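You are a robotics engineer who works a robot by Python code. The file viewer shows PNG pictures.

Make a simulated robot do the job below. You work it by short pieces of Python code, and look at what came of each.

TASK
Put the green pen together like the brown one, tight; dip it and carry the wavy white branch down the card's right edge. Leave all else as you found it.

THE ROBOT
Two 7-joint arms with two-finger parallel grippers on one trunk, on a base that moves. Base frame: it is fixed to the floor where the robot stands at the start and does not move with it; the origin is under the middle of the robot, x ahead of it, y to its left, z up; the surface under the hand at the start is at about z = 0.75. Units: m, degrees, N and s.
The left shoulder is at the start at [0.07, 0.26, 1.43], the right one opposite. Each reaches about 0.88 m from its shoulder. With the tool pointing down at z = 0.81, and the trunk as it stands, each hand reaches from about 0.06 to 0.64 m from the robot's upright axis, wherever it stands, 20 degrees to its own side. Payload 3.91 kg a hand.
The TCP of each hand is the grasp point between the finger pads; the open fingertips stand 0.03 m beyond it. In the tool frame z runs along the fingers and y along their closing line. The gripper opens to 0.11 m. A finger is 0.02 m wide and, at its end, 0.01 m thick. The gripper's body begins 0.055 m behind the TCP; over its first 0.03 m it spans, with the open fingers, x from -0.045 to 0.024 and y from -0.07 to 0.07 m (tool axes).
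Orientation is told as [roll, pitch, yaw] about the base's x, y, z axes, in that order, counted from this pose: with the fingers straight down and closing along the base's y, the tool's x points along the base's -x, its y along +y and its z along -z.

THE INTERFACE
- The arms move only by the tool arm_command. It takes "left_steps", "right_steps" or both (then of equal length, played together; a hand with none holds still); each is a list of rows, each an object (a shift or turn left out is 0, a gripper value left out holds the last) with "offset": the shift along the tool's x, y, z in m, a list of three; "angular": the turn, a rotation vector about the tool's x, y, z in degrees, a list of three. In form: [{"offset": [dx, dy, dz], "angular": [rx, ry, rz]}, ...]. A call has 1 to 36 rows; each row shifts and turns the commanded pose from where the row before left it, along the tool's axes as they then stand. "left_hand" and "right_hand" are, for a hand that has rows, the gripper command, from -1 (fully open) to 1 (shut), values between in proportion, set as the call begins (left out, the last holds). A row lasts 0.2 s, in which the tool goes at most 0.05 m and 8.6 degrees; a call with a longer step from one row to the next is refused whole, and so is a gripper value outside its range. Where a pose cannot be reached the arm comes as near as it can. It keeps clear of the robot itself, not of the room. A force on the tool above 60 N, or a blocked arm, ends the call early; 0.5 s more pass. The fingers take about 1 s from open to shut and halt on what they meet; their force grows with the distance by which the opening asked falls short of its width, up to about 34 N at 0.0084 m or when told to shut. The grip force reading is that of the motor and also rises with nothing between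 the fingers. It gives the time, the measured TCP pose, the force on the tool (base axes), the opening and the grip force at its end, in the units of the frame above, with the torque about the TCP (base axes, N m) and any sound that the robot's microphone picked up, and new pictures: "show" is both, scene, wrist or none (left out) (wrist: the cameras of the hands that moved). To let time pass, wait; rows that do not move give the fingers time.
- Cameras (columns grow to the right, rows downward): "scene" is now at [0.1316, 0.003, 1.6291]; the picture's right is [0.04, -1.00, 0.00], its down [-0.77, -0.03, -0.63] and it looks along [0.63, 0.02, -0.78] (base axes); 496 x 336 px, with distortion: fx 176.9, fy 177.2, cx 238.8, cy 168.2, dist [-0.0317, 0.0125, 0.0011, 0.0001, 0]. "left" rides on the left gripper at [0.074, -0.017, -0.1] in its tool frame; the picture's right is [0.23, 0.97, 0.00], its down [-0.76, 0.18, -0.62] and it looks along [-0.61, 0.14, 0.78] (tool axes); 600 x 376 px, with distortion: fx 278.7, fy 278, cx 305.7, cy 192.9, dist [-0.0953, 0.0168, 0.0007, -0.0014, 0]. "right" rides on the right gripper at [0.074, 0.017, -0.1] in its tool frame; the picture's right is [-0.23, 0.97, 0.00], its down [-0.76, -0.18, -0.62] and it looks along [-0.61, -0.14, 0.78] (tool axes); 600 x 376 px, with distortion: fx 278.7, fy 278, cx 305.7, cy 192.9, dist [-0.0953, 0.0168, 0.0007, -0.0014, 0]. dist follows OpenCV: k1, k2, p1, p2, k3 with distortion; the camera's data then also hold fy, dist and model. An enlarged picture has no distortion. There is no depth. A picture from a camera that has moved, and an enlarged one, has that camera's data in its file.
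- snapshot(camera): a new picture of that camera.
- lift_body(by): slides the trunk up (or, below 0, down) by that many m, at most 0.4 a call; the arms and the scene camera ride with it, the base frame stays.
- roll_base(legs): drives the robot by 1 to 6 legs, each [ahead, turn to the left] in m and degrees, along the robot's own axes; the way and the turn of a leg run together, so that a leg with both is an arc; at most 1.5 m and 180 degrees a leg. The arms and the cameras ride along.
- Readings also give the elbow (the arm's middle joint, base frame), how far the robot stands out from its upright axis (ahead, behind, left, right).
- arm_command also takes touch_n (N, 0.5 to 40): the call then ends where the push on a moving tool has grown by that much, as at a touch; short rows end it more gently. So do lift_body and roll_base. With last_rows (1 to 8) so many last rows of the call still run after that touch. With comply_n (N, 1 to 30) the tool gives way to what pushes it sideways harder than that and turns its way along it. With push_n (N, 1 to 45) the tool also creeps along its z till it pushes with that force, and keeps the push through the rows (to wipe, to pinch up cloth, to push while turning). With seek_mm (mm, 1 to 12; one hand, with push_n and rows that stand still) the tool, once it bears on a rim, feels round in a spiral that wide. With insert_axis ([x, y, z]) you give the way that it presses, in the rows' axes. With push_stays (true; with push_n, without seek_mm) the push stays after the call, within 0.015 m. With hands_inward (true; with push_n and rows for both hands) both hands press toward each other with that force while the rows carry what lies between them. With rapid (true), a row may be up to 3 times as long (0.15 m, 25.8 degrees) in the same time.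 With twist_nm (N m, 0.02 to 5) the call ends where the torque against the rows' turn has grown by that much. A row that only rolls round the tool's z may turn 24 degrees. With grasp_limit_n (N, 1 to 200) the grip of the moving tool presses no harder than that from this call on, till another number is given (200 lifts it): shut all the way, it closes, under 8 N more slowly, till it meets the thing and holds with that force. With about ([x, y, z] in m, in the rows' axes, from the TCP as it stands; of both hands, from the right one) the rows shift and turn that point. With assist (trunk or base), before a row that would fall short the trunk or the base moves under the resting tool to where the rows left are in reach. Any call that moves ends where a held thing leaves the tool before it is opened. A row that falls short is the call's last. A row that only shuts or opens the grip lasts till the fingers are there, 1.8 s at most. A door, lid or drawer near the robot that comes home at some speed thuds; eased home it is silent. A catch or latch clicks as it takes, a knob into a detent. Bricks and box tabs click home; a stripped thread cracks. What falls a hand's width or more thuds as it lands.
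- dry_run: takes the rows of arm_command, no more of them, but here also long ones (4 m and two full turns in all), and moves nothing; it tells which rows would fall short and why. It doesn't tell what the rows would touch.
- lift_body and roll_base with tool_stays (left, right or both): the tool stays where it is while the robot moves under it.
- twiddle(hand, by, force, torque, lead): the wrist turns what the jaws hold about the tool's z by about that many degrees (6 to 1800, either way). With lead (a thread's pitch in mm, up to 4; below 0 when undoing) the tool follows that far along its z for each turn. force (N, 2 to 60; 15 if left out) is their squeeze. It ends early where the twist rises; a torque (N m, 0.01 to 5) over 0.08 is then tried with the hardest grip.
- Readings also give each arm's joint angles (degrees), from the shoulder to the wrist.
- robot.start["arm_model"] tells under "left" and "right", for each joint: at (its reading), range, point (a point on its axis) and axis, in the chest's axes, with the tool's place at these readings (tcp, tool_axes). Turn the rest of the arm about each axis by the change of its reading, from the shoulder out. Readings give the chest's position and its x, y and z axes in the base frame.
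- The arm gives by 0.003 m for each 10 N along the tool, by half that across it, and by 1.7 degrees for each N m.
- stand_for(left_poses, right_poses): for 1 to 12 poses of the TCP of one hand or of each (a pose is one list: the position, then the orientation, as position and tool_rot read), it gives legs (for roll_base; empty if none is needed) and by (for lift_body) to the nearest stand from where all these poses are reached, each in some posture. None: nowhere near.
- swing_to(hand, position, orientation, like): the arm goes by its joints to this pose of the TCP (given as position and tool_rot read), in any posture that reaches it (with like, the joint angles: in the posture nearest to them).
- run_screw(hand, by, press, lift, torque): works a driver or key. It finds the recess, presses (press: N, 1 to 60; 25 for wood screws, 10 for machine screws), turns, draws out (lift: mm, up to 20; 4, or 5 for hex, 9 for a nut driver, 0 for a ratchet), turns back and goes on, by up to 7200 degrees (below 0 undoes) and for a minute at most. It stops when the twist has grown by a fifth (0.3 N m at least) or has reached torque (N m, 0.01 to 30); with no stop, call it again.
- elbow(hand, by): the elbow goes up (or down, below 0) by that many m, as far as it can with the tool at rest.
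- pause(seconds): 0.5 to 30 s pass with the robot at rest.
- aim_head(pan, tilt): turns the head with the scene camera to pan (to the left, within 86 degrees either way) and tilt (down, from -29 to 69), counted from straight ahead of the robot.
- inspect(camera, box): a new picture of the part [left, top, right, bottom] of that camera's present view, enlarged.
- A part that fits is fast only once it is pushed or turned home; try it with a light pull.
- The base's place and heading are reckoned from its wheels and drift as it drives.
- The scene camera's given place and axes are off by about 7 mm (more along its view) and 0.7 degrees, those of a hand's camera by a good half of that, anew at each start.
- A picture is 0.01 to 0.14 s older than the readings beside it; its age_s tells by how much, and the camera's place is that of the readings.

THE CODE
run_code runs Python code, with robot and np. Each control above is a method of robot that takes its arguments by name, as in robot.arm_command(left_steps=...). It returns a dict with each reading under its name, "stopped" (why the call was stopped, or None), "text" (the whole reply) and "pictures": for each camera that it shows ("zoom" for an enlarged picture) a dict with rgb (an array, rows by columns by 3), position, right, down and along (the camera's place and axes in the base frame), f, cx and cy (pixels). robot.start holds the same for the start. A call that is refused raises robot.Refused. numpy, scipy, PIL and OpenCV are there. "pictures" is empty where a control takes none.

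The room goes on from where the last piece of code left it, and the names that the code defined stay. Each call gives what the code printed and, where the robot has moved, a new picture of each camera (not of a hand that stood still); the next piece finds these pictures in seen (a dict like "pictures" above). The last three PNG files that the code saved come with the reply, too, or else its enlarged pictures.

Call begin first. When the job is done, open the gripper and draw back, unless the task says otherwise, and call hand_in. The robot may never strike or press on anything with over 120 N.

Request:
begin()

```text
The code runs in /workdir/runs/start0.
clock: 0.0
left_position: [0.4908, 0.3575, 0.8601]
left_tool_rot: [-0.1, 0.0, 0.1]
left_ft_force: [0.0, 1.1, 0.1]
left_ft_torque: [-0.01, 0.0, -0.05]
left_width: 0.11
left_finger_force: 0.1
left_joint angles: [13.8, 3.4, 15.9, 77.8, -15.2, -92.0, -1.0]
left_elbow: [0.19, 0.2917, 1.0708]
right_position: [0.5203, -0.156, 0.9686]
right_tool_rot: [0.0, 0.0, 0.0]
right_ft_force: [-0.4, 0.0, -0.1]
right_ft_torque: [0.0, 0.01, -0.02]
right_width: 0.1098
right_finger_force: 0.1
right_joint angles: [19.6, -5.8, -9.2, 89.0, -7.0, -109.4, 17.2]
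right_elbow: [0.2251, -0.2165, 1.0839]
trunk travel left (down, up): [-0.94, 0.0]
robot x, y, heading: [0.0006, 0.0016, 0.1]
stands out: [0.568, 0.284, 0.428, 0.323]
chest position: [0.0002, 0.0009, 1.4287]
chest axes: [[1.0, 0.0, -0.0001], [0.0, 1.0, -0.0001], [0.0001, 0.0001, 1.0]]
head pan, tilt: [2.1, 50.8]
at 0 s; pictures: scene, right, left
```

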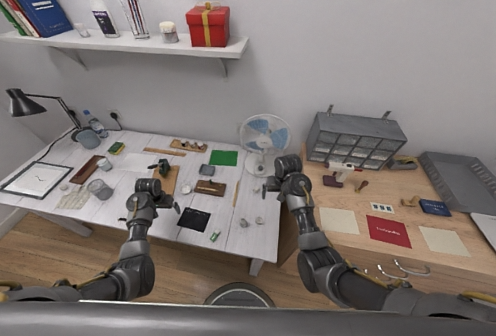

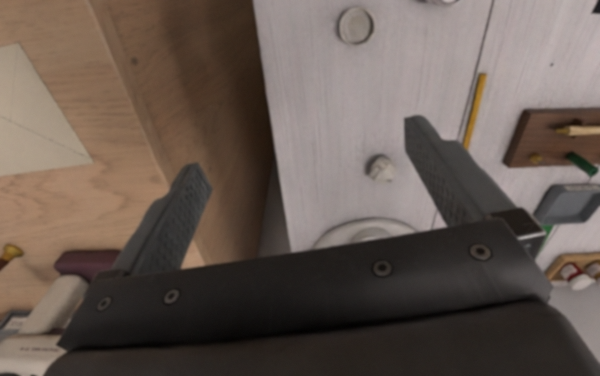

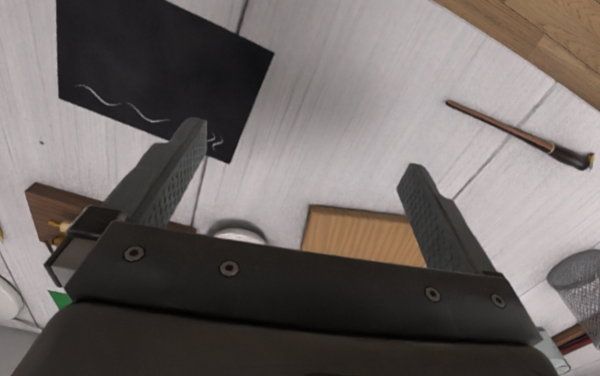

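```python
import json
print(robot.start.keys())
print(robot.start['arm_model'])
for k,v in robot.start['pictures'].items():
    print(k,{a:b for a,b in v.items() if a!='rgb'})
r=robot.inspect(camera='scene',box=[150,130,290,260])
print(r['text'])
r=robot.inspect(camera='scene',box=[60,120,200,250])
```

```text
dict_keys(['stopped', 'text', 'clock', 'left_position', 'left_tool_rot', 'left_ft_force', 'left_ft_torque', 'left_width', 'left_finger_force', 'left_joint angles', 'left_elbow', 'right_position', 'right_tool_rot', 'right_ft_force', 'right_ft_torque', 'right_width', 'right_finger_force', 'right_joint angles', 'right_elbow', 'trunk travel left (down, up)', 'robot x, y, heading', 'stands out', 'chest position', 'chest axes', 'head pan, tilt', 'pictures', 'arm_model'])
{'left': {'at': [13.77, 3.44, 15.88, 77.8, -15.25, -92.04, -0.98], 'range': [[-66.0, 170.0], [-23.0, 147.0], [-147.0, 147.0], [2.0, 144.0], [-84.0, 84.0], [-115.0, 115.0], [-172.0, 172.0]], 'point': [[0.0698, 0.1877, 0.0001], [0.0698, 0.26, 0.0001], [0.0968, 0.2669, -0.11], [0.1886, 0.2912, -0.3592], [0.4124, 0.3561, -0.3821], [0.4898, 0.3575, -0.3794], [0.4898, 0.3575, -0.4344]], 'axis': [[0.0, -1.0, -0.0001], [0.9712, 0.0, 0.2381], [-0.2377, -0.0601, 0.9695], [0.2794, -0.9601, 0.009], [-0.0357, -0.001, 0.9994], [0.0172, -0.9999, -0.0004], [0.0, -0.0004, 1.0]], 'slides': [False, False, False, False, False, False, False], 'tcp': [0.4898, 0.3575, -0.5694], 'tool_axes': [[-1.0, -0.0001, 0.0], [-0.0001, 1.0, 0.0004], [0.0, 0.0004, -1.0]]}, 'right': {'at': [19.58, -5.78, -9.17, 88.99, -6.97, -109.38, 17.15], 'range': [[-66.0, 170.0], [-23.0, 147.0], [-147.0, 147.0], [2.0, 144.0], [-84.0, 84.0], [-115.0, 115.0], [-172.0, 172.0]], 'point': [[0.0698, -0.1879, 0.0001], [0.0698, -0.2603, 0.0001], [0.1077, -0.2488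, -0.1063], [0.2247, -0.2172, -0.3439], [0.4504, -0.177, -0.2966], [0.5203, -0.1554, -0.2709], [0.5203, -0.1554, -0.3259]], 'axis': [[0.0, -1.0, -0.0001], [-0.9421, 0.0, -0.3353], [0.3336, 0.1008, -0.9373], [0.1835, -0.9822, -0.0403], [0.3173, 0.098, -0.9433], [0.295, -0.9555, 0.0], [0.0002, 0.0001, -1.0]], 'slides': [False, False, False, False, False, False, False], 'tcp': [0.5204, -0.1554, -0.4609], 'tool_axes': [[-1.0, -0.0001, -0.0002], [-0.0001, 1.0, 0.0001], [0.0002, 0.0001, -1.0]]}}
scene {'position': array([0.1316, 0.003 , 1.6291]), 'right': array([ 3.600e-02, -9.994e-01,  1.000e-04]), 'down': array([-0.7746, -0.0279, -0.6319]), 'along': array([ 0.6315,  0.0227, -0.7751]), 'f': 176.9, 'cx': 238.8, 'cy': 168.2, 'fy': 177.2, 'dist': array([-0.0317,  0.0125,  0.0011,  0.0001,  0.    ]), 'model': 'radial', 'age_s': 0.122}
right {'position': array([ 0.4466, -0.1388,  1.0698]), 'right': array([ 2.265e-01,  9.741e-01, -9.000e-04]), 'down': array([ 0.7618, -0.1766,  0.6233]), 'along': array([ 0.607 , -0.1418, -0.782 ]), 'f': 278.7, 'cx': 305.7, 'cy': 192.9, 'fy': 278.0, 'dist': array([-0.0953,  0.0168,  0.0007, -0.0014,  0.    ]), 'model': 'radial', 'age_s': 0.106}
left {'position': array([0.4172, 0.3416, 0.96  ]), 'right': array([-0.2267,  0.9739,  0.001 ]), 'down': array([0.7616, 0.1767, 0.6235]), 'along': array([ 0.6072,  0.1421, -0.7818]), 'f': 278.7, 'cx': 305.7, 'cy': 192.9, 'fy': 278.0, 'dist': array([-0.0953,  0.0168,  0.0007, -0.0014,  0.    ]), 'model': 'radial', 'age_s': 0.107}
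2.52 times; it has an f, cx and cy of its own
at 0 s; pictures: 002_zoom.png, 003_zoom.png
```

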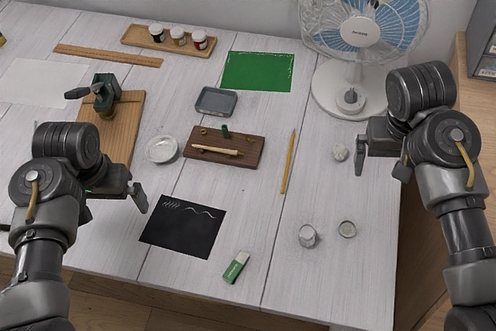

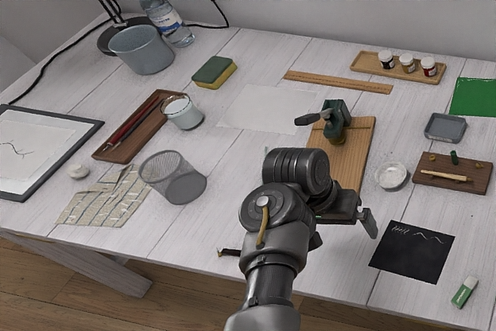

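```python
r=robot.inspect(camera='scene',box=[185,160,241,200])
print({a:b for a,b in r['pictures']['zoom'].items() if a!='rgb'}, r['pictures']['zoom']['rgb'].shape)
r=robot.inspect(camera='scene',box=[170,200,270,255])
r=robot.inspect(camera='scene',box=[135,150,195,215])
```

```text
{'position': array([0.1316, 0.003 , 1.6291]), 'right': array([ 3.600e-02, -9.994e-01,  1.000e-04]), 'down': array([-0.7746, -0.0279, -0.6319]), 'along': array([ 0.6315,  0.0227, -0.7751]), 'f': 1462.7, 'cx': 462.0, 'cy': 67.7, 'age_s': 0.122} (331, 496, 3)
at 0 s; pictures: 004_zoom.png, 005_zoom.png, 006_zoom.png
```

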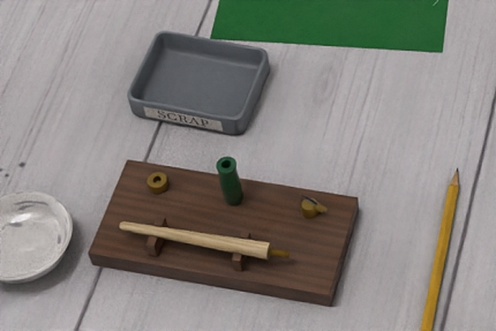

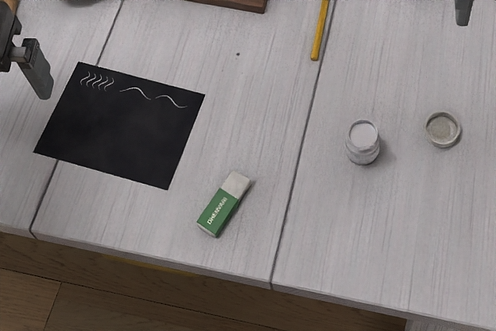

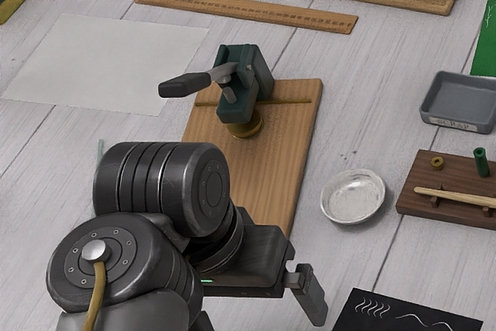

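```python
r=robot.inspect(camera='scene',box=[200,142,246,174])
r=robot.inspect(camera='left',box=[430,80,600,190])
r=robot.inspect(camera='right',box=[490,90,600,190])
```

```text
at 0 s; pictures: 007_zoom.png, 008_zoom.png, 009_zoom.png
```

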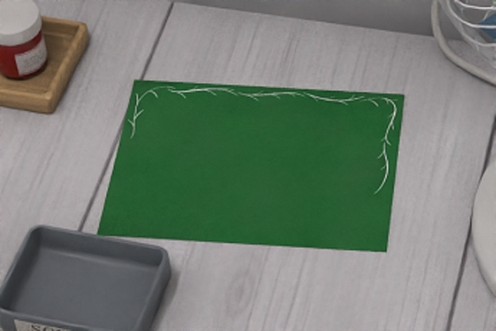

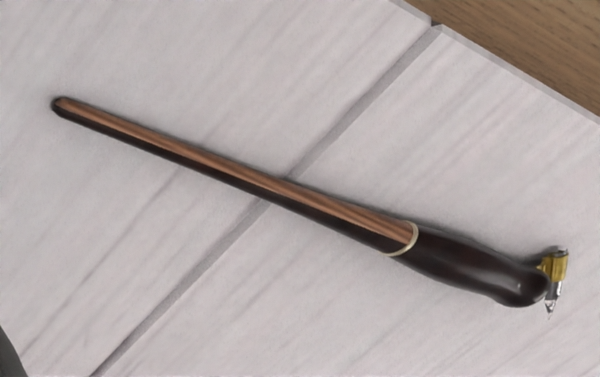

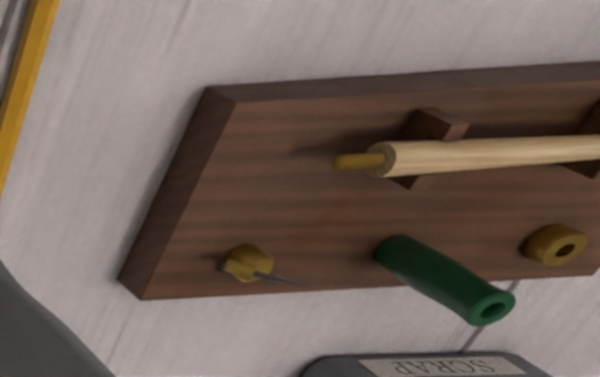

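```python
import cv2, time
from scipy.spatial.transform import Rotation as Rot
from PIL import Image
np.set_printoptions(precision=4,suppress=True)
R0=np.diag([-1.,1,-1])
def rpy2R(rpy): return Rot.from_euler('xyz',rpy,degrees=True).as_matrix()@R0
def R2rpy(R): return Rot.from_matrix(R@R0.T).as_euler('xyz',degrees=True)
S={'last':robot.start}
def upd(r):
    if 'left_position' in r: S['last']=r
    return r
def pose(h):
    r=S['last']; return np.array(r[h+'_position'],float), rpy2R(r[h+'_tool_rot'])
def ray(c,u,v):
    if c.get('dist') is not None and 'dist' in c:
        K=np.array([[c['f'],0,c['cx']],[0,c.get('fy',c['f']),c['cy']],[0,0,1]])
        p=cv2.undistortPointsIter(np.array([[[u,v]]],float),K,np.array(c['dist'],float),None,None,(3,100,1e-9))[0,0]
    else: p=((u-c['cx'])/c['f'],(v-c['cy'])/c['f'])
    d=np.array(c['along'])+p[0]*np.array(c['right'])+p[1]*np.array(c['down'])
    return np.array(c['position'],float),d/np.linalg.norm(d)
def onz(c,u,v,z):
    o,d=ray(c,u,v); return o+d*(z-o[2])/d[2]
def proj(c,P):
    q=np.array(P,float)-c['position']; x=q@c['right'];y=q@c['down'];z=q@c['along']
    x/=z;y/=z
    if 'dist' in c:
        k1,k2,p1,p2,k3=c['dist'];r2=x*x+y*y;s=1+k1*r2+k2*r2*r2+k3*r2**3
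        x,y=x*s+2*p1*x*y+p2*(r2+2*x*x),y*s+p1*(r2+2*y*y)+2*p2*x*y
    return np.array([c['cx']+c['f']*x,c['cy']+c.get('fy',c['f'])*y])
def tri(obs):
    A=np.zeros((3,3));b=np.zeros(3);rs=[]
    for c,u,v in obs:
        o,d=ray(c,u,v);M=np.eye(3)-np.outer(d,d);A+=M;b+=M@o;rs.append((o,M))
    P=np.linalg.solve(A,b)
    return P,[float(np.linalg.norm(M@(P-o))) for o,M in rs]
sc=robot.start['pictures']['scene']
for n,(u,v) in dict(tray=(210,188),green=(223,158),black=(194,219),ink=(243,222),lid=(259,220),scrap=(207,170),dish=(187,189),eraser=(215,237),press=(163,168),fan=(264,165),edgeL=(110,226),edgeR=(276,262),pencil=(237,193)).items():
    print(n,onz(sc,u,v,0.75))
lc=robot.start['pictures']['left']
print(onz(lc,447,103,0.755),onz(lc,586,164,0.755))
```

```text
tray [0.6919 0.1926 0.75  ]
green [0.9324 0.1382 0.75  ]
black [0.4987 0.2499 0.75  ]
ink [ 0.4922 -0.0057  0.75  ]
lid [ 0.5058 -0.0884  0.75  ]
scrap [0.8258 0.2305 0.75  ]
dish [0.6799 0.3268 0.75  ]
eraser [0.4111 0.1294 0.75  ]
press [0.8321 0.5177 0.75  ]
fan [ 0.8806 -0.1343  0.75  ]
edgeL [0.4434 0.675  0.75  ]
edgeR [ 0.3104 -0.1583  0.75  ]
pencil [0.6637 0.0325 0.75  ]
[0.4652 0.4649 0.755 ] [0.4811 0.6318 0.755 ]
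at 0 s; pictures: none, as the robot has not moved
```

```python
def topdown(c,x0,x1,y0,y1,z,res,fn=None,grid=0.1):
    xs=np.arange(x1,x0,-res);ys=np.arange(y1,y0,-res)
    X,Y=np.meshgrid(xs,ys,indexing='ij')
    q=np.stack([X,Y,np.full_like(X,z)],-1)-c['position']
    x=q@c['right'];y=q@c['down'];zz=q@c['along'];x=x/zz;y=y/zz
    if 'dist' in c:
        k1,k2,p1,p2,k3=c['dist'];r2=x*x+y*y;s=1+k1*r2+k2*r2*r2
        x,y=x*s+2*p1*x*y+p2*(r2+2*x*x),y*s+p1*(r2+2*y*y)+2*p2*x*y
    u=c['cx']+c['f']*x;v=c['cy']+c.get('fy',c['f'])*y
    im=cv2.remap(c['rgb'],u.astype(np.float32),v.astype(np.float32),cv2.INTER_CUBIC)
    im=np.ascontiguousarray(im)
    if grid:
        for g in np.arange(np.ceil(x0/grid)*grid,x1,grid):
            r=int(round((x1-g)/res));cv2.line(im,(0,r),(12,r),(255,0,0),1);cv2.putText(im,'%.3f'%g,(14,r+4),0,0.35,(255,0,0),1)
        for g in np.arange(np.ceil(y0/grid)*grid,y1,grid):
            r=int(round((y1-g)/res));cv2.line(im,(r,0),(r,12),(255,0,0),1);cv2.putText(im,'%.3f'%g,(r-15,24),0,0.35,(255,0,0),1)
    if fn: Image.fromarray(im).save(fn)
    return im
z=robot.inspect(camera='scene',box=[60,105,300,270])['pictures']['zoom']
topdown(z,0.2,1.2,-0.35,1.0,0.75,0.0015,'map.png');
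CMD={}
def rows_to(h,P,R,start=None,step=0.04,ang=7.5,nmin=1):
    p0,Rc=start if start is not None else pose(h)
    P=np.array(P,float)
    rv=Rot.from_matrix(Rc.T@R).as_rotvec()
    n=max(nmin,int(np.ceil(np.linalg.norm(P-p0)/step)),int(np.ceil(np.degrees(np.linalg.norm(rv))/ang)))
    rows=[];d=(P-p0)/n;dR=Rot.from_rotvec(rv/n).as_matrix()
    for i in range(n):
        rows.append({'offset':[float(a) for a in Rc.T@d],'angular':[float(a) for a in np.degrees(rv/n)]});Rc=Rc@dR
    return rows
def brief(r,hs=('left','right')):
    for h in hs:
        print(h,'p',r[h+'_position'],'rot',r[h+'_tool_rot'],'F',r[h+'_ft_force'],'T',r[h+'_ft_torque'],'w',r[h+'_width'],'gf',r[h+'_finger_force'],'q',r[h+'_joint angles'])
    if r['stopped']: print('STOPPED',r['stopped'])
def dry(h,P,R):
    r=robot.dry_run(**{h+'_steps':rows_to(h,P,R,step=0.2,ang=30)});print(r['text']);return r
def go(h,P,R=None,step=0.04,ang=7.5,grip=None,quiet=False,**kw):
    if R is None: R=pose(h)[1]
    R=np.array(R,float)
    if R.shape==(3,): R=rpy2R(R)
    rows=rows_to(h,P,R,step=step,ang=ang)
    for i in range(0,len(rows),36):
        a={h+'_steps':rows[i:i+36]}
        if grip is not None: a[h+'_hand']=grip
        r=upd(robot.arm_command(**a,**kw))
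        if r['stopped']: break
    if not quiet: brief(r,[h])
    return r
dry('left',[0.5,0.57,0.87],rpy2R([0,0,0]))
```

```text
every row is in reach
at 0 s; pictures: scene, map.png
```

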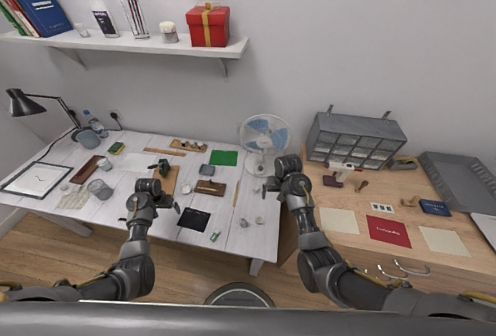

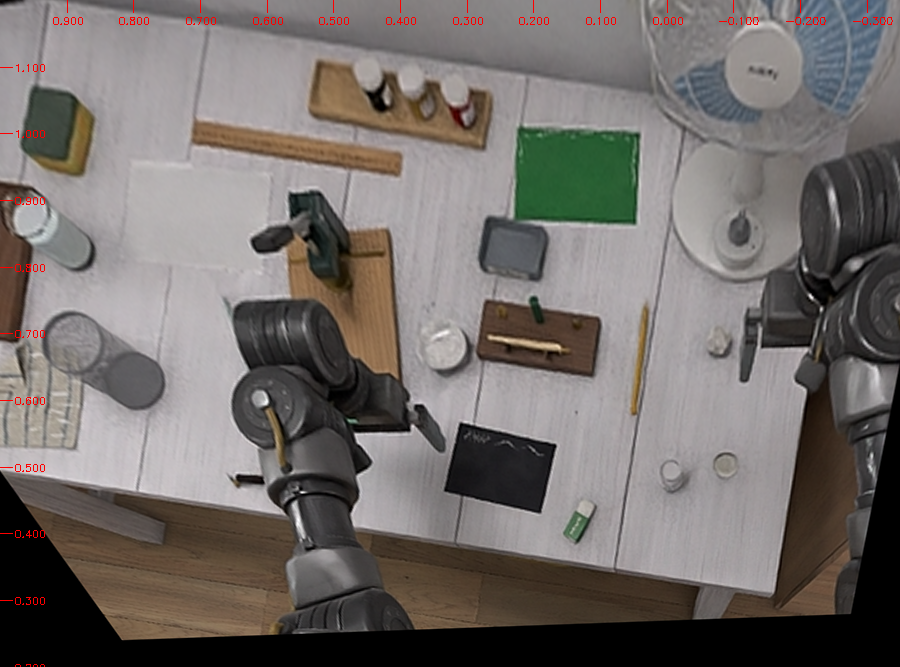

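```python
go('left',[0.50,0.585,0.85],[0,0,0])
p=robot.snapshot(camera='left')['pictures']['left']; V={'b1':p}
print(proj(p,[0.481,0.632,0.755]),proj(p,[0.465,0.465,0.755]))
```

```text
left p [0.4983, 0.584, 0.8514] rot [-0.1, 0.0, 0.1] F [0.5, 0.4, -0.3] T [-0.02, -0.01, -0.02] w 0.11 gf 0.1 q [28.3, 23.7, 29.1, 40.8, -19.1, -76.0, -18.1]
[374.1966  97.894 ] [130.559   18.8949]
at 2 s; pictures: scene, left
```

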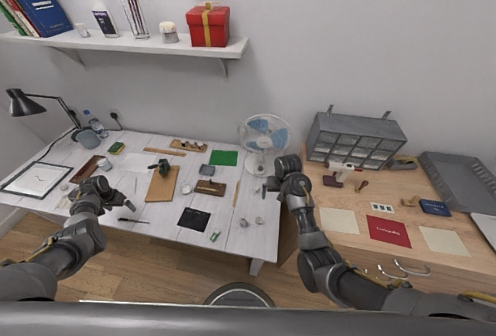

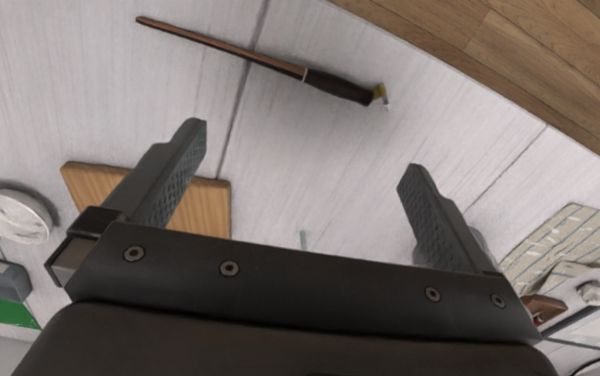

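```python
def zoom(cam,box,name=None):
    z=robot.inspect(camera=cam,box=[int(round(b)) for b in box])['pictures']['zoom']
    if name: V[name]=z
    return z
def zoomP(cam,P,w=100,name=None):
    c=robot.snapshot(camera=cam)['pictures'][cam]
    u,v=proj(c,P);H,W=c['rgb'].shape[:2];hh=w*H/W
    l=min(max(u-w/2,0),W-w);t=min(max(v-hh/2,0),H-hh)
    return zoom(cam,[l,t,l+w,t+hh],name)
zoom('left',[320,60,420,123],'b1n');zoom('left',[120,0,410,130],'b1w');zoom('scene',[108,205,148,232],'b1s');
```

```text
at 2 s; pictures: 016_zoom.png, 017_zoom.png, 018_zoom.png
```

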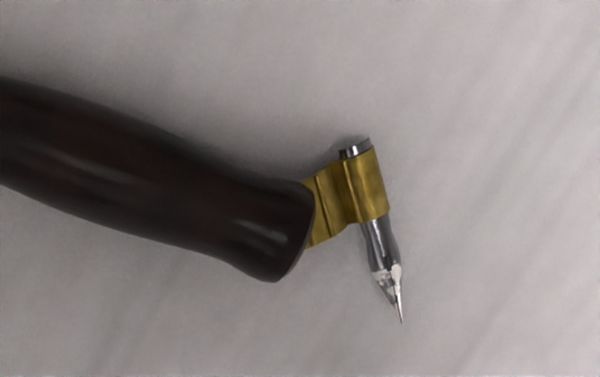

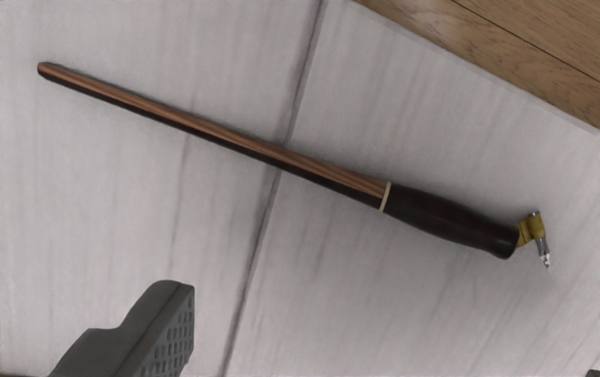

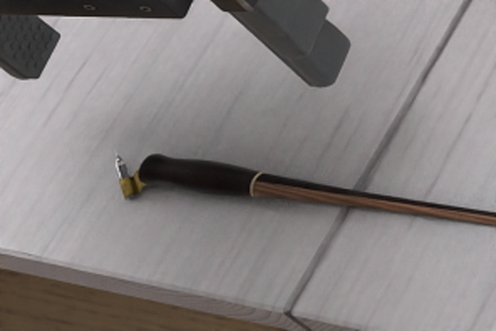

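```python
go('left',[0.48,0.35,0.95],[0,0,0])
dry('left',[0.66,0.2,0.9],rpy2R([0,0,0]))
dry('left',[0.70,0.2,0.88],rpy2R([0,-20,0]))
for lp,rp in [([[0.72,0.2,0.80,0,0,0],[0.72,0.2,0.95,0,0,0]],[[0.72,0.12,0.80,0,0,0],[0.72,0.12,0.95,0,0,0]]),(None,[[0.9,0.05,0.85,0,0,0],[0.5,0,0.9,0,0,0]])]:
    a={}
    if lp:a['left_poses']=lp
    if rp:a['right_poses']=rp
    print(robot.stand_for(**a))
```

```text
left p [0.4811, 0.3495, 0.9483] rot [-0.1, 0.0, 0.1] F [0.0, 0.1, -1.1] T [-0.01, -0.01, -0.02] w 0.11 gf 0.1 q [47.8, 42.3, -61.4, 85.0, -84.4, -29.4, 123.4]
every row is in reach
every row is in reach
{'stopped': None, 'text': 'legs: [[0.0, 45.0], [0.4243, 0.0], [0.0, -60.0]]\nby: -0.1', 'legs': [[0.0, 45.0], [0.4243, 0.0], [0.0, -60.0]], 'by': -0.1, 'pictures': {}}
{'stopped': None, 'text': 'legs: [[0.0, 51.3], [0.4802, 0.0], [0.0, -36.3]]\nby: -0.1', 'legs': [[0.0, 51.3], [0.4802, 0.0], [0.0, -36.3]], 'by': -0.1, 'pictures': {}}
at 6 s; pictures: scene, left
```

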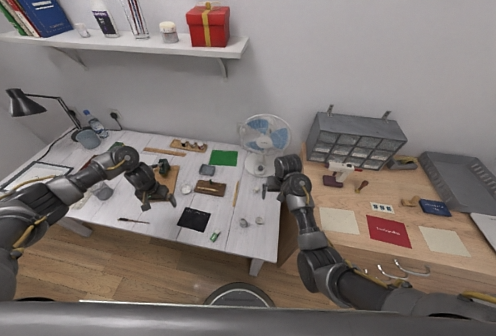

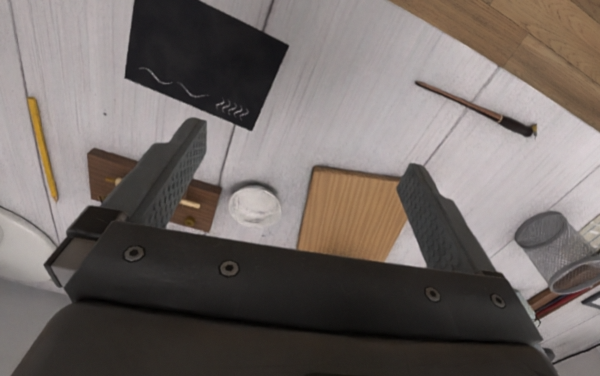

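```python
go('left',[0.60,0.21,0.93],[0,0,0])
go('left',[0.67,0.21,0.87],[0,-5,0])
V['t1']=robot.snapshot(camera='left')['pictures']['left']
```

```text
left p [0.597, 0.2115, 0.9306] rot [0.4, -0.2, -0.5] F [-0.5, 0.1, 0.6] T [-0.01, 0.01, 0.01] w 0.11 gf 0.1 q [64.3, 14.4, -83.5, 46.1, -72.1, -17.8, 117.1]
left p [0.6677, 0.2097, 0.872] rot [-0.2, -4.4, 0.4] F [0.1, -0.5, 0.8] T [0.03, 0.02, 0.03] w 0.11 gf 0.1 q [52.6, -3.6, -4.3, 11.5, -2.0, -59.9, 7.6]
at 12 s; pictures: scene, left
```

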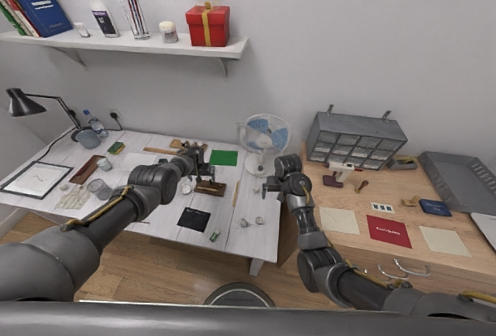

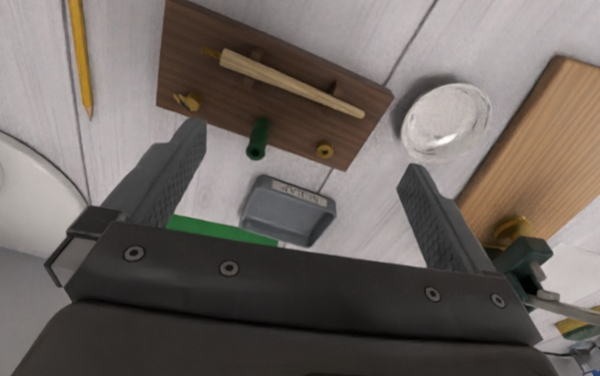

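```python
zoom('left',[150,40,250,125],'t1a');zoom('left',[210,105,310,168],'t1b');zoom('left',[280,105,380,168],'t1c');
```

```text
at 12 s; pictures: 029_zoom.png, 030_zoom.png, 031_zoom.png
```

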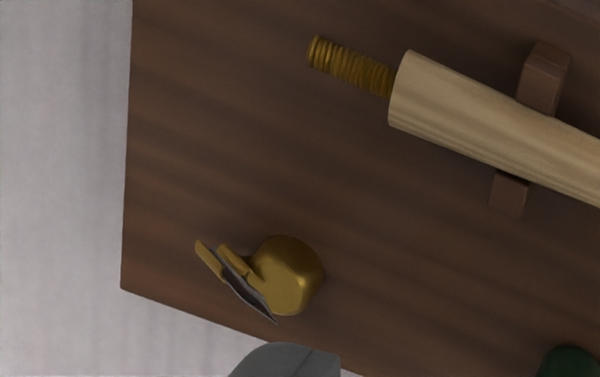

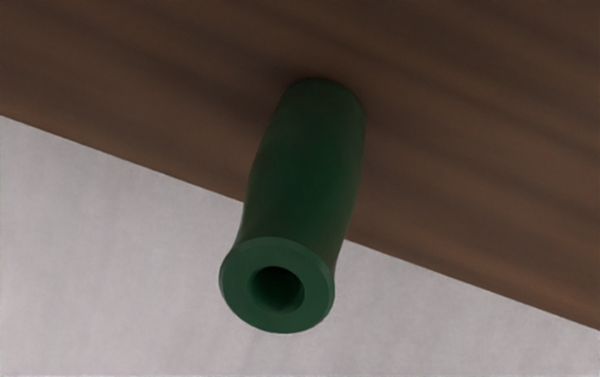

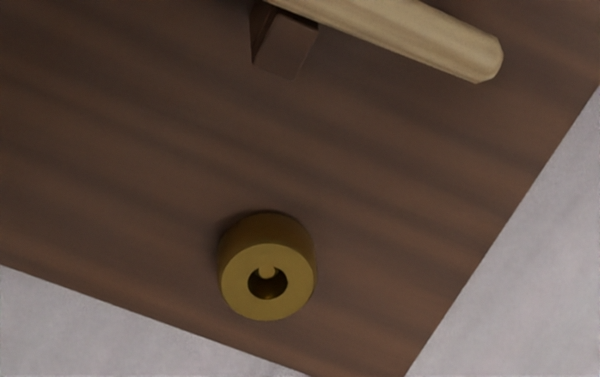

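```python
r=upd(robot.aim_head(pan=0,tilt=69)); print(r['text'])
c=r['pictures']['scene']
```

```text
clock: 12.8
left_position: [0.6668, 0.2087, 0.8725]
left_tool_rot: [-0.1, -4.3, 0.4]
left_ft_force: [0.5, -1.1, 0.1]
left_ft_torque: [-0.03, -0.02, -0.03]
left_width: 0.11
left_finger_force: 0.0
left_joint angles: [52.6, -3.6, -4.4, 11.5, -2.0, -59.8, 7.7]
left_elbow: [0.3871, 0.2318, 1.2249]
right_position: [0.5214, -0.155, 0.9684]
right_tool_rot: [0.0, 0.0, 0.0]
right_ft_force: [-0.5, 0.7, 1.1]
right_ft_torque: [-0.02, -0.04, -0.01]
right_width: 0.1098
right_finger_force: 0.1
right_joint angles: [19.6, -5.8, -9.2, 89.1, -7.0, -109.5, 17.1]
right_elbow: [0.2245, -0.216, 1.0832]
trunk travel left (down, up): [-0.94, 0.0]
robot x, y, heading: [0.0006, 0.0016, 0.1]
stands out: [0.708, 0.284, 0.323, 0.323]
chest position: [-0.0006, 0.0007, 1.4294]
chest axes: [[1.0, 0.0, -0.0002], [0.0, 1.0, -0.0001], [0.0002, 0.0001, 1.0]]
head pan, tilt: [0.0, 68.8]
at 13 s; pictures: scene
```

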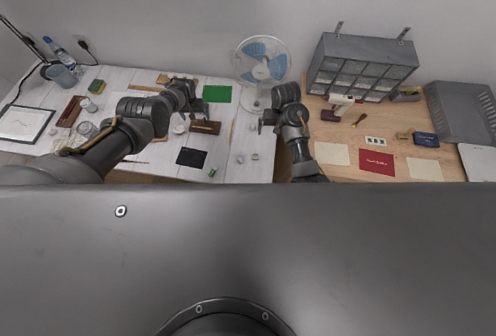

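```python
upd(robot.aim_head(pan=0,tilt=52))
go('left',[0.50,0.25,0.95],[0,0,0])
dry('left',[0.42,0.30,0.95],rpy2R([0,0,-120]))
dry('left',[0.42,0.30,0.95],rpy2R([0,0,120]))
```

```text
left p [0.499, 0.2535, 0.9494] rot [0.1, -0.1, -0.1] F [0.0, 0.5, 0.1] T [-0.01, 0.01, 0.01] w 0.11 gf 0.0 q [58.6, 32.2, -79.2, 84.3, -80.2, -25.6, 137.2]
every row is in reach
left hand would fall short: row 2, 3, 4, 5 (row 2: joint 5, 7 at its end (1 is at the shoulder); short by 0.011 m and 13.0 degrees; another posture of the arm reaches the last pose; with assist the robot looks for a place from which the rows are in reach)
at 17 s; pictures: scene, left
```

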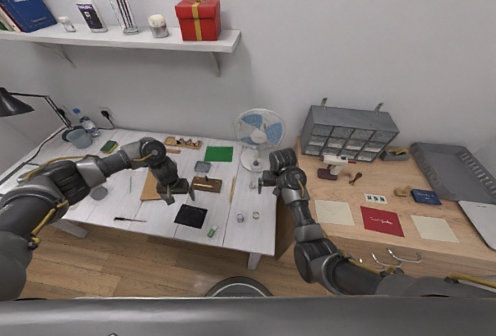

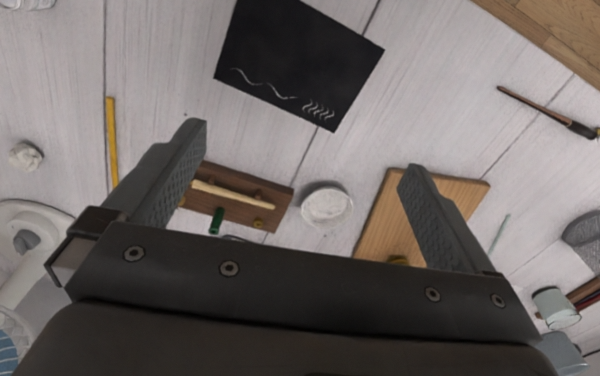

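```python
go('left',[0.42,0.30,0.95],[0,0,-120])
V['self']=robot.snapshot(camera='left')['pictures']['left']
```

```text
left p [0.4197, 0.2992, 0.9502] rot [0.2, 0.0, -119.9] F [-0.6, -0.4, 0.4] T [-0.01, -0.02, -0.01] w 0.11 gf 0.0 q [70.2, 43.1, -107.3, 105.2, -63.1, -21.8, 29.1]
at 21 s; pictures: scene, left
```

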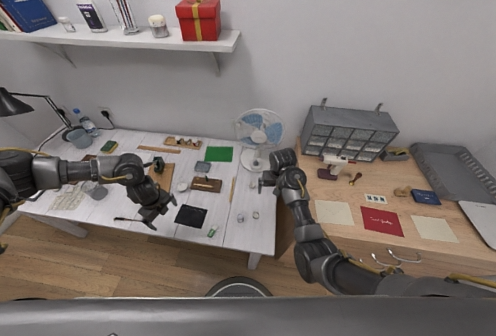

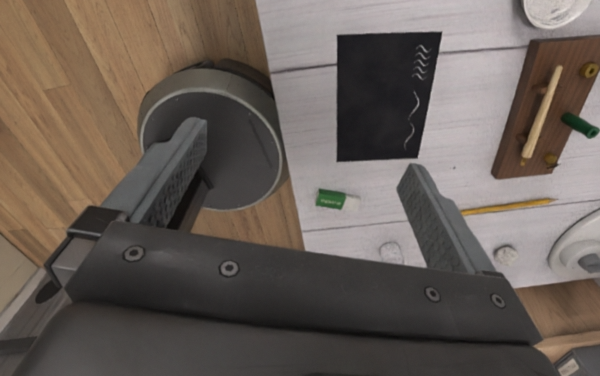

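```python
c=V['self']
for zb in (0.2,0.25,0.3,0.35):
    print(zb,onz(c,212,187,zb),onz(c,283,150,zb),onz(c,215,88,zb),onz(c,225,210,zb),onz(c,142,135,zb))
print('edge',onz(c,258,10,0.75),onz(c,303,230,0.75))
zoom('left',[100,40,340,240]);
zoom('scene',[215,215,305,300]);
zoom('scene',[20,180,140,260]);
```

```text
0.2 [-0.0873 -0.142   0.2   ] [ 0.23   -0.0697  0.2   ] [0.1048 0.1972 0.2   ] [-0.0941 -0.265   0.2   ] [-0.2134  0.1331  0.2   ]
0.25 [-0.0561 -0.1116  0.25  ] [ 0.2425 -0.0437  0.25  ] [0.1247 0.2075 0.25  ] [-0.0625 -0.2274  0.25  ] [-0.1748  0.1472  0.25  ]
0.3 [-0.025  -0.0813  0.3   ] [ 0.255  -0.0176  0.3   ] [0.1446 0.2179 0.3   ] [-0.0309 -0.1899  0.3   ] [-0.1362  0.1614  0.3   ]
0.35 [ 0.0062 -0.051   0.35  ] [0.2675 0.0085 0.35  ] [0.1644 0.2283 0.35  ] [ 0.0007 -0.1523  0.35  ] [-0.0976  0.1755  0.35  ]
edge [0.3954 0.3656 0.75  ] [0.3494 0.0754 0.75  ]
at 21 s; pictures: 042_zoom.png, 043_zoom.png, 044_zoom.png
```

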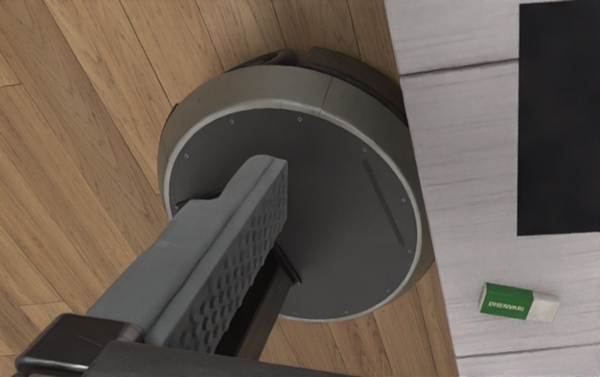

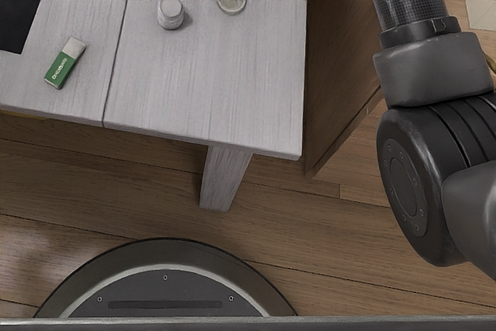

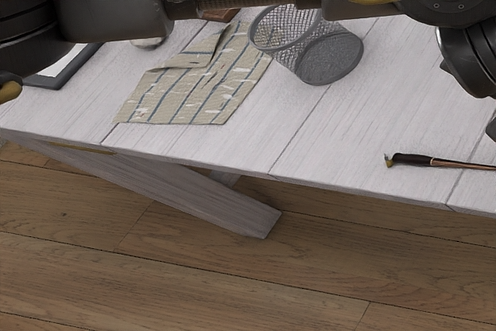

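```python
z=zoom('scene',[215,215,305,300]);print(onz(z,200,207,0),onz(z,228,212,0),onz(z,310,178,0))
z=zoom('scene',[20,180,140,260]);print(onz(z,265,238,0),onz(z,282,212,0))
```

```text
[ 0.3639 -0.0725  0.    ] [ 0.3547 -0.1312  0.    ] [ 0.4191 -0.3122  0.    ]
[0.6009 1.3975 0.    ] [0.6577 1.3901 0.    ]
at 21 s; pictures: 045_zoom.png, 046_zoom.png
```

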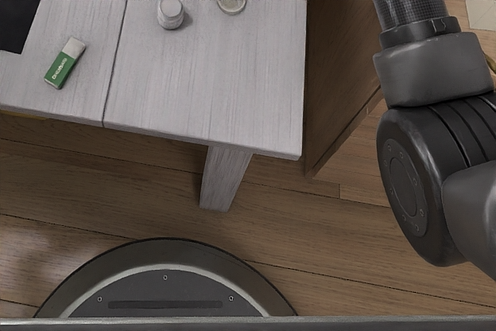

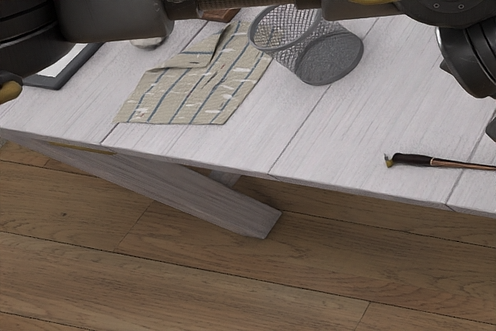

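```python
go('left',[0.42,0.25,1.03],[0,0,0])
go('right',[0.42,-0.20,1.03],[0,0,0])
print(S['last']['left_elbow'],S['last']['right_elbow'],S['last']['stands out'])
```

```text
left p [0.4209, 0.2467, 1.029] rot [0.0, 0.0, 0.0] F [0.0, 0.5, -0.8] T [0.02, 0.01, 0.0] w 0.11 gf 0.1 q [79.8, 37.6, -105.6, 115.8, -73.5, -16.7, 166.8]
right p [0.5196, -0.1556, 0.9702] rot [0.0, 0.0, 0.0] F [-0.1, -0.4, 0.0] T [-0.05, -0.04, -0.01] w 0.1098 gf 0.1 q [19.5, -5.8, -9.2, 89.2, -7.0, -109.5, 17.2]
[0.382, 0.4674, 1.369] [0.2237, -0.2168, 1.087] [0.568, 0.284, 0.54, 0.323]
at 25 s; pictures: scene, left
```

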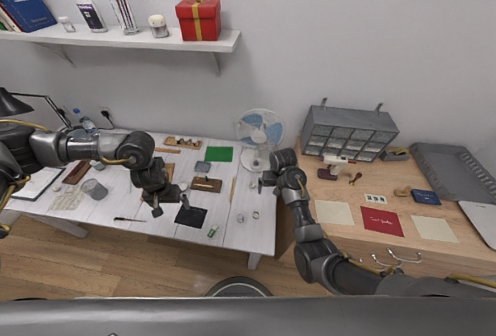

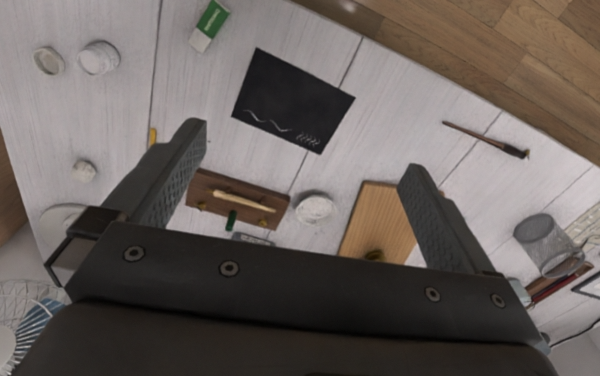

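```python
print(S['last']['text'])
dry('right',[0.42,-0.20,1.03],rpy2R([0,0,0]))
dry('right',[0.45,-0.20,1.03],rpy2R([0,-30,0]))
```

```text
clock: 25.0
left_position: [0.4209, 0.2471, 1.0288]
left_tool_rot: [-0.1, 0.0, -0.1]
left_ft_force: [0.0, -1.0, 0.8]
left_ft_torque: [0.01, 0.02, 0.03]
left_width: 0.11
left_finger_force: 0.0
left_joint angles: [79.8, 37.6, -105.6, 115.8, -73.4, -16.7, 166.6]
left_elbow: [0.382, 0.4674, 1.369]
right_position: [0.5196, -0.1556, 0.9702]
right_tool_rot: [0.0, 0.0, 0.0]
right_ft_force: [-0.1, -0.4, 0.0]
right_ft_torque: [-0.05, -0.04, -0.01]
right_width: 0.1098
right_finger_force: 0.1
right_joint angles: [19.5, -5.8, -9.2, 89.2, -7.0, -109.5, 17.2]
right_elbow: [0.2237, -0.2168, 1.087]
right hand out of reach, approached as far as the arm can: row 1 (row 1: the arm would meet the robot's body; short by 0.031 m and 0.0 degrees)
right joints allow a turn about the tool's z of: [190.0, 0.0]
trunk travel left (down, up): [-0.94, 0.0]
robot x, y, heading: [0.0006, 0.0016, 0.1]
stands out: [0.568, 0.284, 0.54, 0.323]
chest position: [0.0002, 0.0001, 1.4297]
chest axes: [[1.0, 0.0, -0.0002], [0.0, 1.0, -0.0002], [0.0002, 0.0002, 1.0]]
head pan, tilt: [0.0, 52.1]
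right hand would fall short: row 1 (row 1: the arm would meet the robot's body; short by 0.125 m and 0.0 degrees; another posture of the arm reaches the last pose; with assist the robot looks for a place from which the rows are in reach)
every row is in reach
at 25 s; pictures: scene
```

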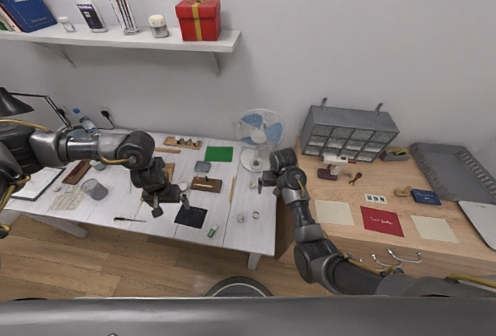

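```python
STD=('clock','left_','right_','trunk travel','robot x','stands out','chest ','head pan')
def extra(r):
    for l in r['text'].split('\n'):
        if not l.startswith(STD): print('  >>',l)
def brief(r,hs=('left','right')):
    for h in hs:
        print(h,'p',r[h+'_position'],'rot',r[h+'_tool_rot'],'F',r[h+'_ft_force'],'T',r[h+'_ft_torque'],'w',r[h+'_width'],'gf',r[h+'_finger_force'],'q',r[h+'_joint angles'])
    extra(r)
    if r['stopped']: print('STOPPED',r['stopped'])
AM=robot.start['arm_model']
def fk(h,q,r=None,pts=False):
    m=AM[h];r=r or S['last']
    R=np.eye(3);t=np.zeros(3);PP=[]
    for i in range(7):
        a=np.array(m['axis'][i]);p=np.array(m['point'][i]);PP.append(R@p+t)
        Ri=Rot.from_rotvec(a/np.linalg.norm(a)*np.radians(q[i]-m['at'][i])).as_matrix()
        t=t+R@(p-Ri@p);R=R@Ri
    C=np.array(r['chest axes']).T;cp=np.array(r['chest position'])
    P=cp+C@(R@np.array(m['tcp'])+t);RR=C@R@np.array(m['tool_axes']).T
    if pts: return P,RR,[cp+C@p for p in PP]
    return P,RR
from scipy.optimize import least_squares
def ik(h,P,R,q0,r=None,w=0.002):
    rg=np.array(AM[h]['range']);q0=np.clip(np.array(q0,float),rg[:,0]+3,rg[:,1]-3)
    def f(q):
        p,RR=fk(h,q,r);return np.r_[(p-P)*100,Rot.from_matrix(RR@R.T).as_rotvec()*20,(q-q0)*w]
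    s=least_squares(f,q0,bounds=(rg[:,0]+2,rg[:,1]-2));return s.x,float(np.linalg.norm(s.fun[:6]))
print(fk('left',S['last']['left_joint angles']))
go('right',[0.45,-0.20,1.03],[0,-30,0])
q,e=ik('left',np.array([0.45,0.24,1.03]),rpy2R([0,-30,0]),[10,10,0,100,0,-80,0]);print(q,e)
r=upd(robot.swing_to(hand='left',position=[0.45,0.24,1.03],orientation=[0,-30,0],like=[float(a) for a in q]));brief(r)
```

```text
(array([0.4212, 0.2472, 1.0291]), array([[-1.    ,  0.0043,  0.0011],
       [ 0.0043,  1.    , -0.0027],
       [-0.0012, -0.0027, -1.    ]]))
right p [0.4518, -0.2015, 1.0296] rot [0.0, -29.9, -0.1] F [-0.4, 0.5, -0.3] T [0.0, -0.01, 0.02] w 0.1098 gf 0.0 q [-0.2, 8.3, -15.3, 125.6, -9.8, -94.5, 27.2]
  >> right joints allow a turn about the tool's z of: [150.0, -200.0]
[ -2.6474   5.0848  -7.785  126.5604   0.4765 -93.5394   8.8084] 0.0005948349817951645
left p [0.4499, 0.2403, 1.0303] rot [-0.1, -30.1, -0.1] F [-1.3, 0.2, 1.2] T [0.0, -0.04, -0.01] w 0.11 gf 0.0 q [-2.8, 5.0, -7.7, 126.5, 0.7, -93.3, 8.4]
right p [0.452, -0.2012, 1.0294] rot [0.0, -29.9, -0.1] F [0.2, 0.9, -0.9] T [0.0, -0.02, 0.02] w 0.1098 gf 0.1 q [-0.1, 8.3, -15.3, 125.5, -9.9, -94.6, 27.3]
at 31 s; pictures: scene, right, left
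```

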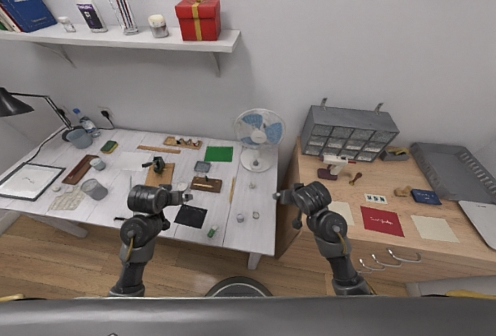

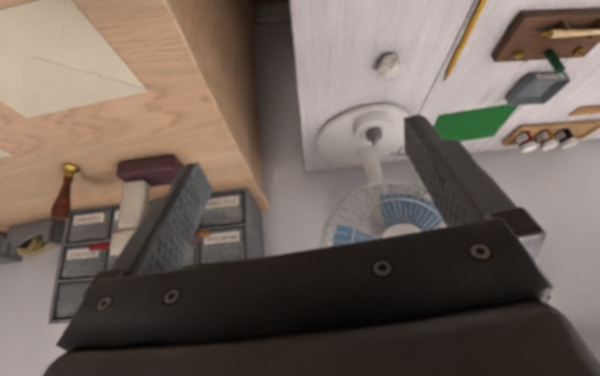

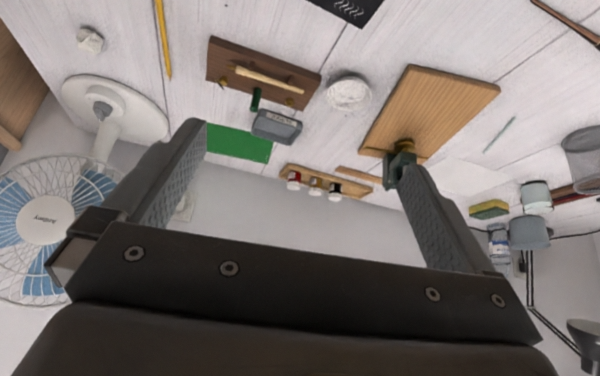

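```python
tx,ty=0.21,0.27
a=np.degrees(np.arctan2(ty,tx));d=float(np.hypot(tx,ty))
r=upd(robot.roll_base(legs=[[0,float(a)],[d,0],[0,float(-9-a)]]));print(r['text'])
```

```text
clock: 38.6
left_position: [0.6775, 0.4584, 1.0299]
left_tool_rot: [-0.1, -30.1, -7.6]
left_ft_force: [-0.1, -0.5, 0.5]
left_ft_torque: [-0.03, 0.01, 0.02]
left_width: 0.11
left_finger_force: 0.2
left_joint angles: [-2.8, 4.8, -7.5, 126.5, 0.8, -93.3, 8.1]
left_elbow: [0.318, 0.5544, 1.0522]
right_position: [0.6203, 0.0213, 1.0289]
right_tool_rot: [-0.1, -29.9, -7.7]
right_ft_force: [0.2, 1.1, -0.3]
right_ft_torque: [0.0, 0.03, 0.0]
right_width: 0.1098
right_finger_force: 0.1
right_joint angles: [0.0, 8.4, -15.5, 125.6, -9.9, -94.6, 27.4]
right_elbow: [0.2586, -0.0379, 1.0528]
trunk travel left (down, up): [-0.94, 0.0]
robot x, y, heading: [0.2, 0.2815, -7.6]
stands out: [0.474, 0.284, 0.344, 0.37]
chest position: [0.201, 0.2801, 1.4307]
chest axes: [[0.9912, -0.1325, -0.0002], [0.1325, 0.9912, -0.0002], [0.0002, 0.0002, 1.0]]
head pan, tilt: [0.0, 52.1]
at 39 s; pictures: scene, right, left
```

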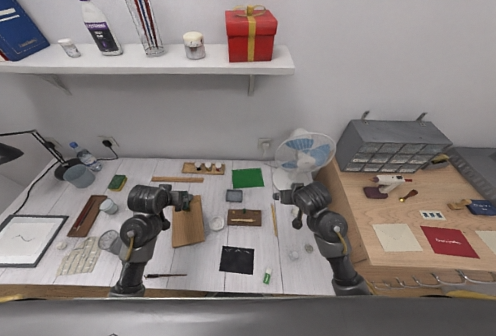

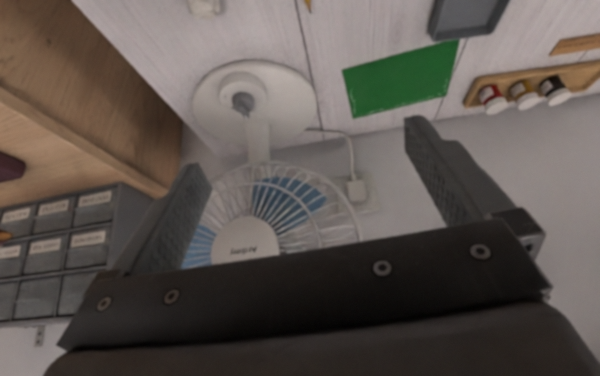

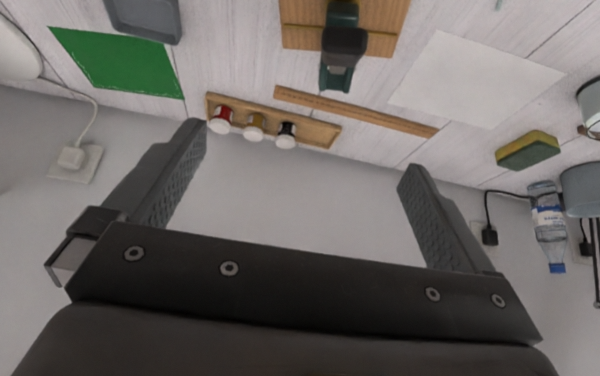

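```python
go('left',[0.66,0.30,0.97],[0,-10,-9])
go('left',[0.745,0.19,0.87],[0,0,-9])
V['t2']=robot.snapshot(camera='left')['pictures']['left']
```

```text
left p [0.6608, 0.3005, 0.9703] rot [-0.1, -10.0, -9.0] F [-0.5, 0.8, 0.6] T [-0.01, 0.0, 0.01] w 0.11 gf 0.0 q [10.6, -1.7, -28.8, 103.2, -3.3, -104.3, 30.5]
  >> left joints allow a turn about the tool's z of: [20.0, -180.0]
left p [0.7006, 0.2499, 0.9233] rot [0.0, -5.2, -8.9] F [-0.2, -0.2, 0.1] T [-0.02, 0.06, 0.01] w 0.11 gf 0.0 q [18.7, -8.0, -28.7, 80.3, -2.5, -95.9, 30.7]
  >> left hand out of reach, approached as far as the arm can: row 3 (row 3: the arm would meet the robot's body; short by 0.021 m and 1.0 degrees)
  >> left joints allow a turn about the tool's z of: [0.0, -60.0]
at 42 s; pictures: scene, left
```

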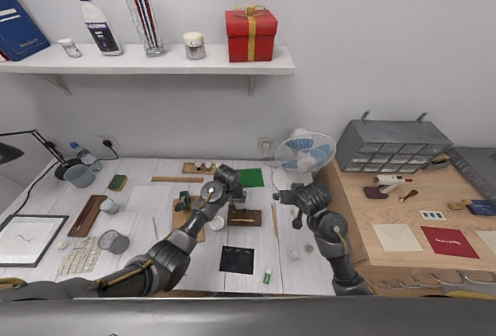

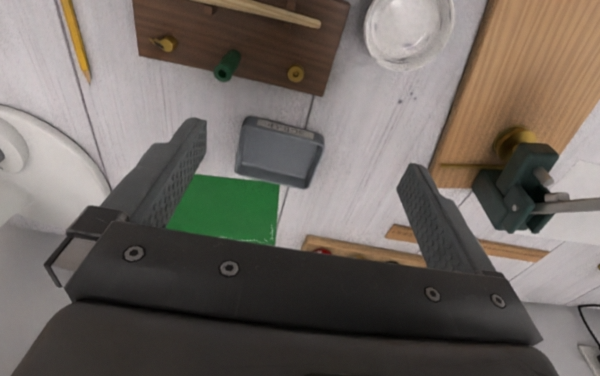

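```python
c=V['t2'];print(onz(c,295,74,0.77),onz(c,168,45,0.77),onz(c,233,55,0.765))
c=V['t1'];print(onz(c,324,151,0.77),onz(c,192,101,0.77),onz(c,262,123,0.765))
r=upd(robot.elbow(hand='left',by=0.08));brief(r,['left']);print(r['left_elbow'])
dry('left',[0.70,0.17,0.87],rpy2R([0,0,-20]))
```

```text
[0.7074 0.2381 0.77  ] [0.6888 0.1298 0.77  ] [0.6962 0.1836 0.765 ]
[0.7134 0.2352 0.77  ] [0.6935 0.1262 0.77  ] [0.7027 0.1805 0.765 ]
left p [0.7011, 0.2496, 0.9221] rot [0.0, -5.2, -9.0] F [0.8, 0.3, -0.8] T [-0.02, -0.02, -0.01] w 0.11 gf 0.1 q [18.7, -8.0, -28.7, 80.3, -2.5, -95.8, 30.7]
  >> left hand out of reach, approached as far as the arm can: row 1
[0.4377, 0.4407, 1.0878]
left hand would fall short: row 1 (row 1: the arm would meet the robot's body; short by 0.095 m and 12.0 degrees; another posture of the arm reaches the last pose; with assist the robot looks for a place from which the rows are in reach)
at 42 s; pictures: scene
```

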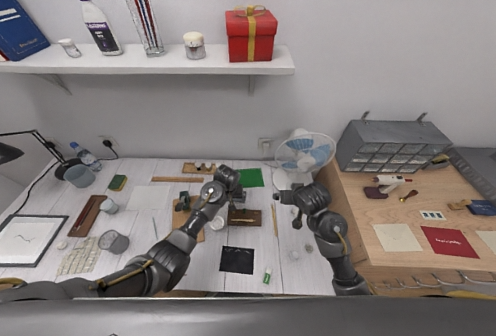

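```python
go('right',[0.55,-0.08,1.06],[0,-30,-20])
def swing(h,P,R,q0):
    R=np.array(R,float)
    if R.shape==(3,): R=rpy2R(R)
    q,e=ik(h,np.array(P,float),R,q0);print('ik',q.round(0),round(e,3))
    r=upd(robot.swing_to(hand=h,position=[float(a) for a in P],orientation=[float(a) for a in R2rpy(R)],like=[float(a) for a in q]));brief(r,[h]);return r
for q0 in ([30,15,-50,80,-20,-80,40],[40,25,-65,80,-40,-60,60]):
    print(ik('left',np.array([0.70,0.19,0.9]),rpy2R([0,0,-20]),q0))
```

```text
right p [0.5496, -0.0781, 1.0583] rot [0.1, -30.0, -20.3] F [-0.3, -0.1, -1.0] T [0.0, -0.02, -0.02] w 0.1098 gf 0.1 q [-9.4, 8.8, -0.2, 137.9, 2.6, -99.5, 14.2]
  >> right joints allow a turn about the tool's z of: [160.0, -190.0]
(array([ 26.1106, -14.589 , -26.4398,  61.4206, -18.9456, -91.1223,
        36.4648]), 0.0007369522966958727)
(array([ 30.1906, -13.7904, -24.323 ,  55.9534, -44.1308, -88.386 ,
        59.4342]), 0.0012715272325898657)
at 44 s; pictures: scene, right
```

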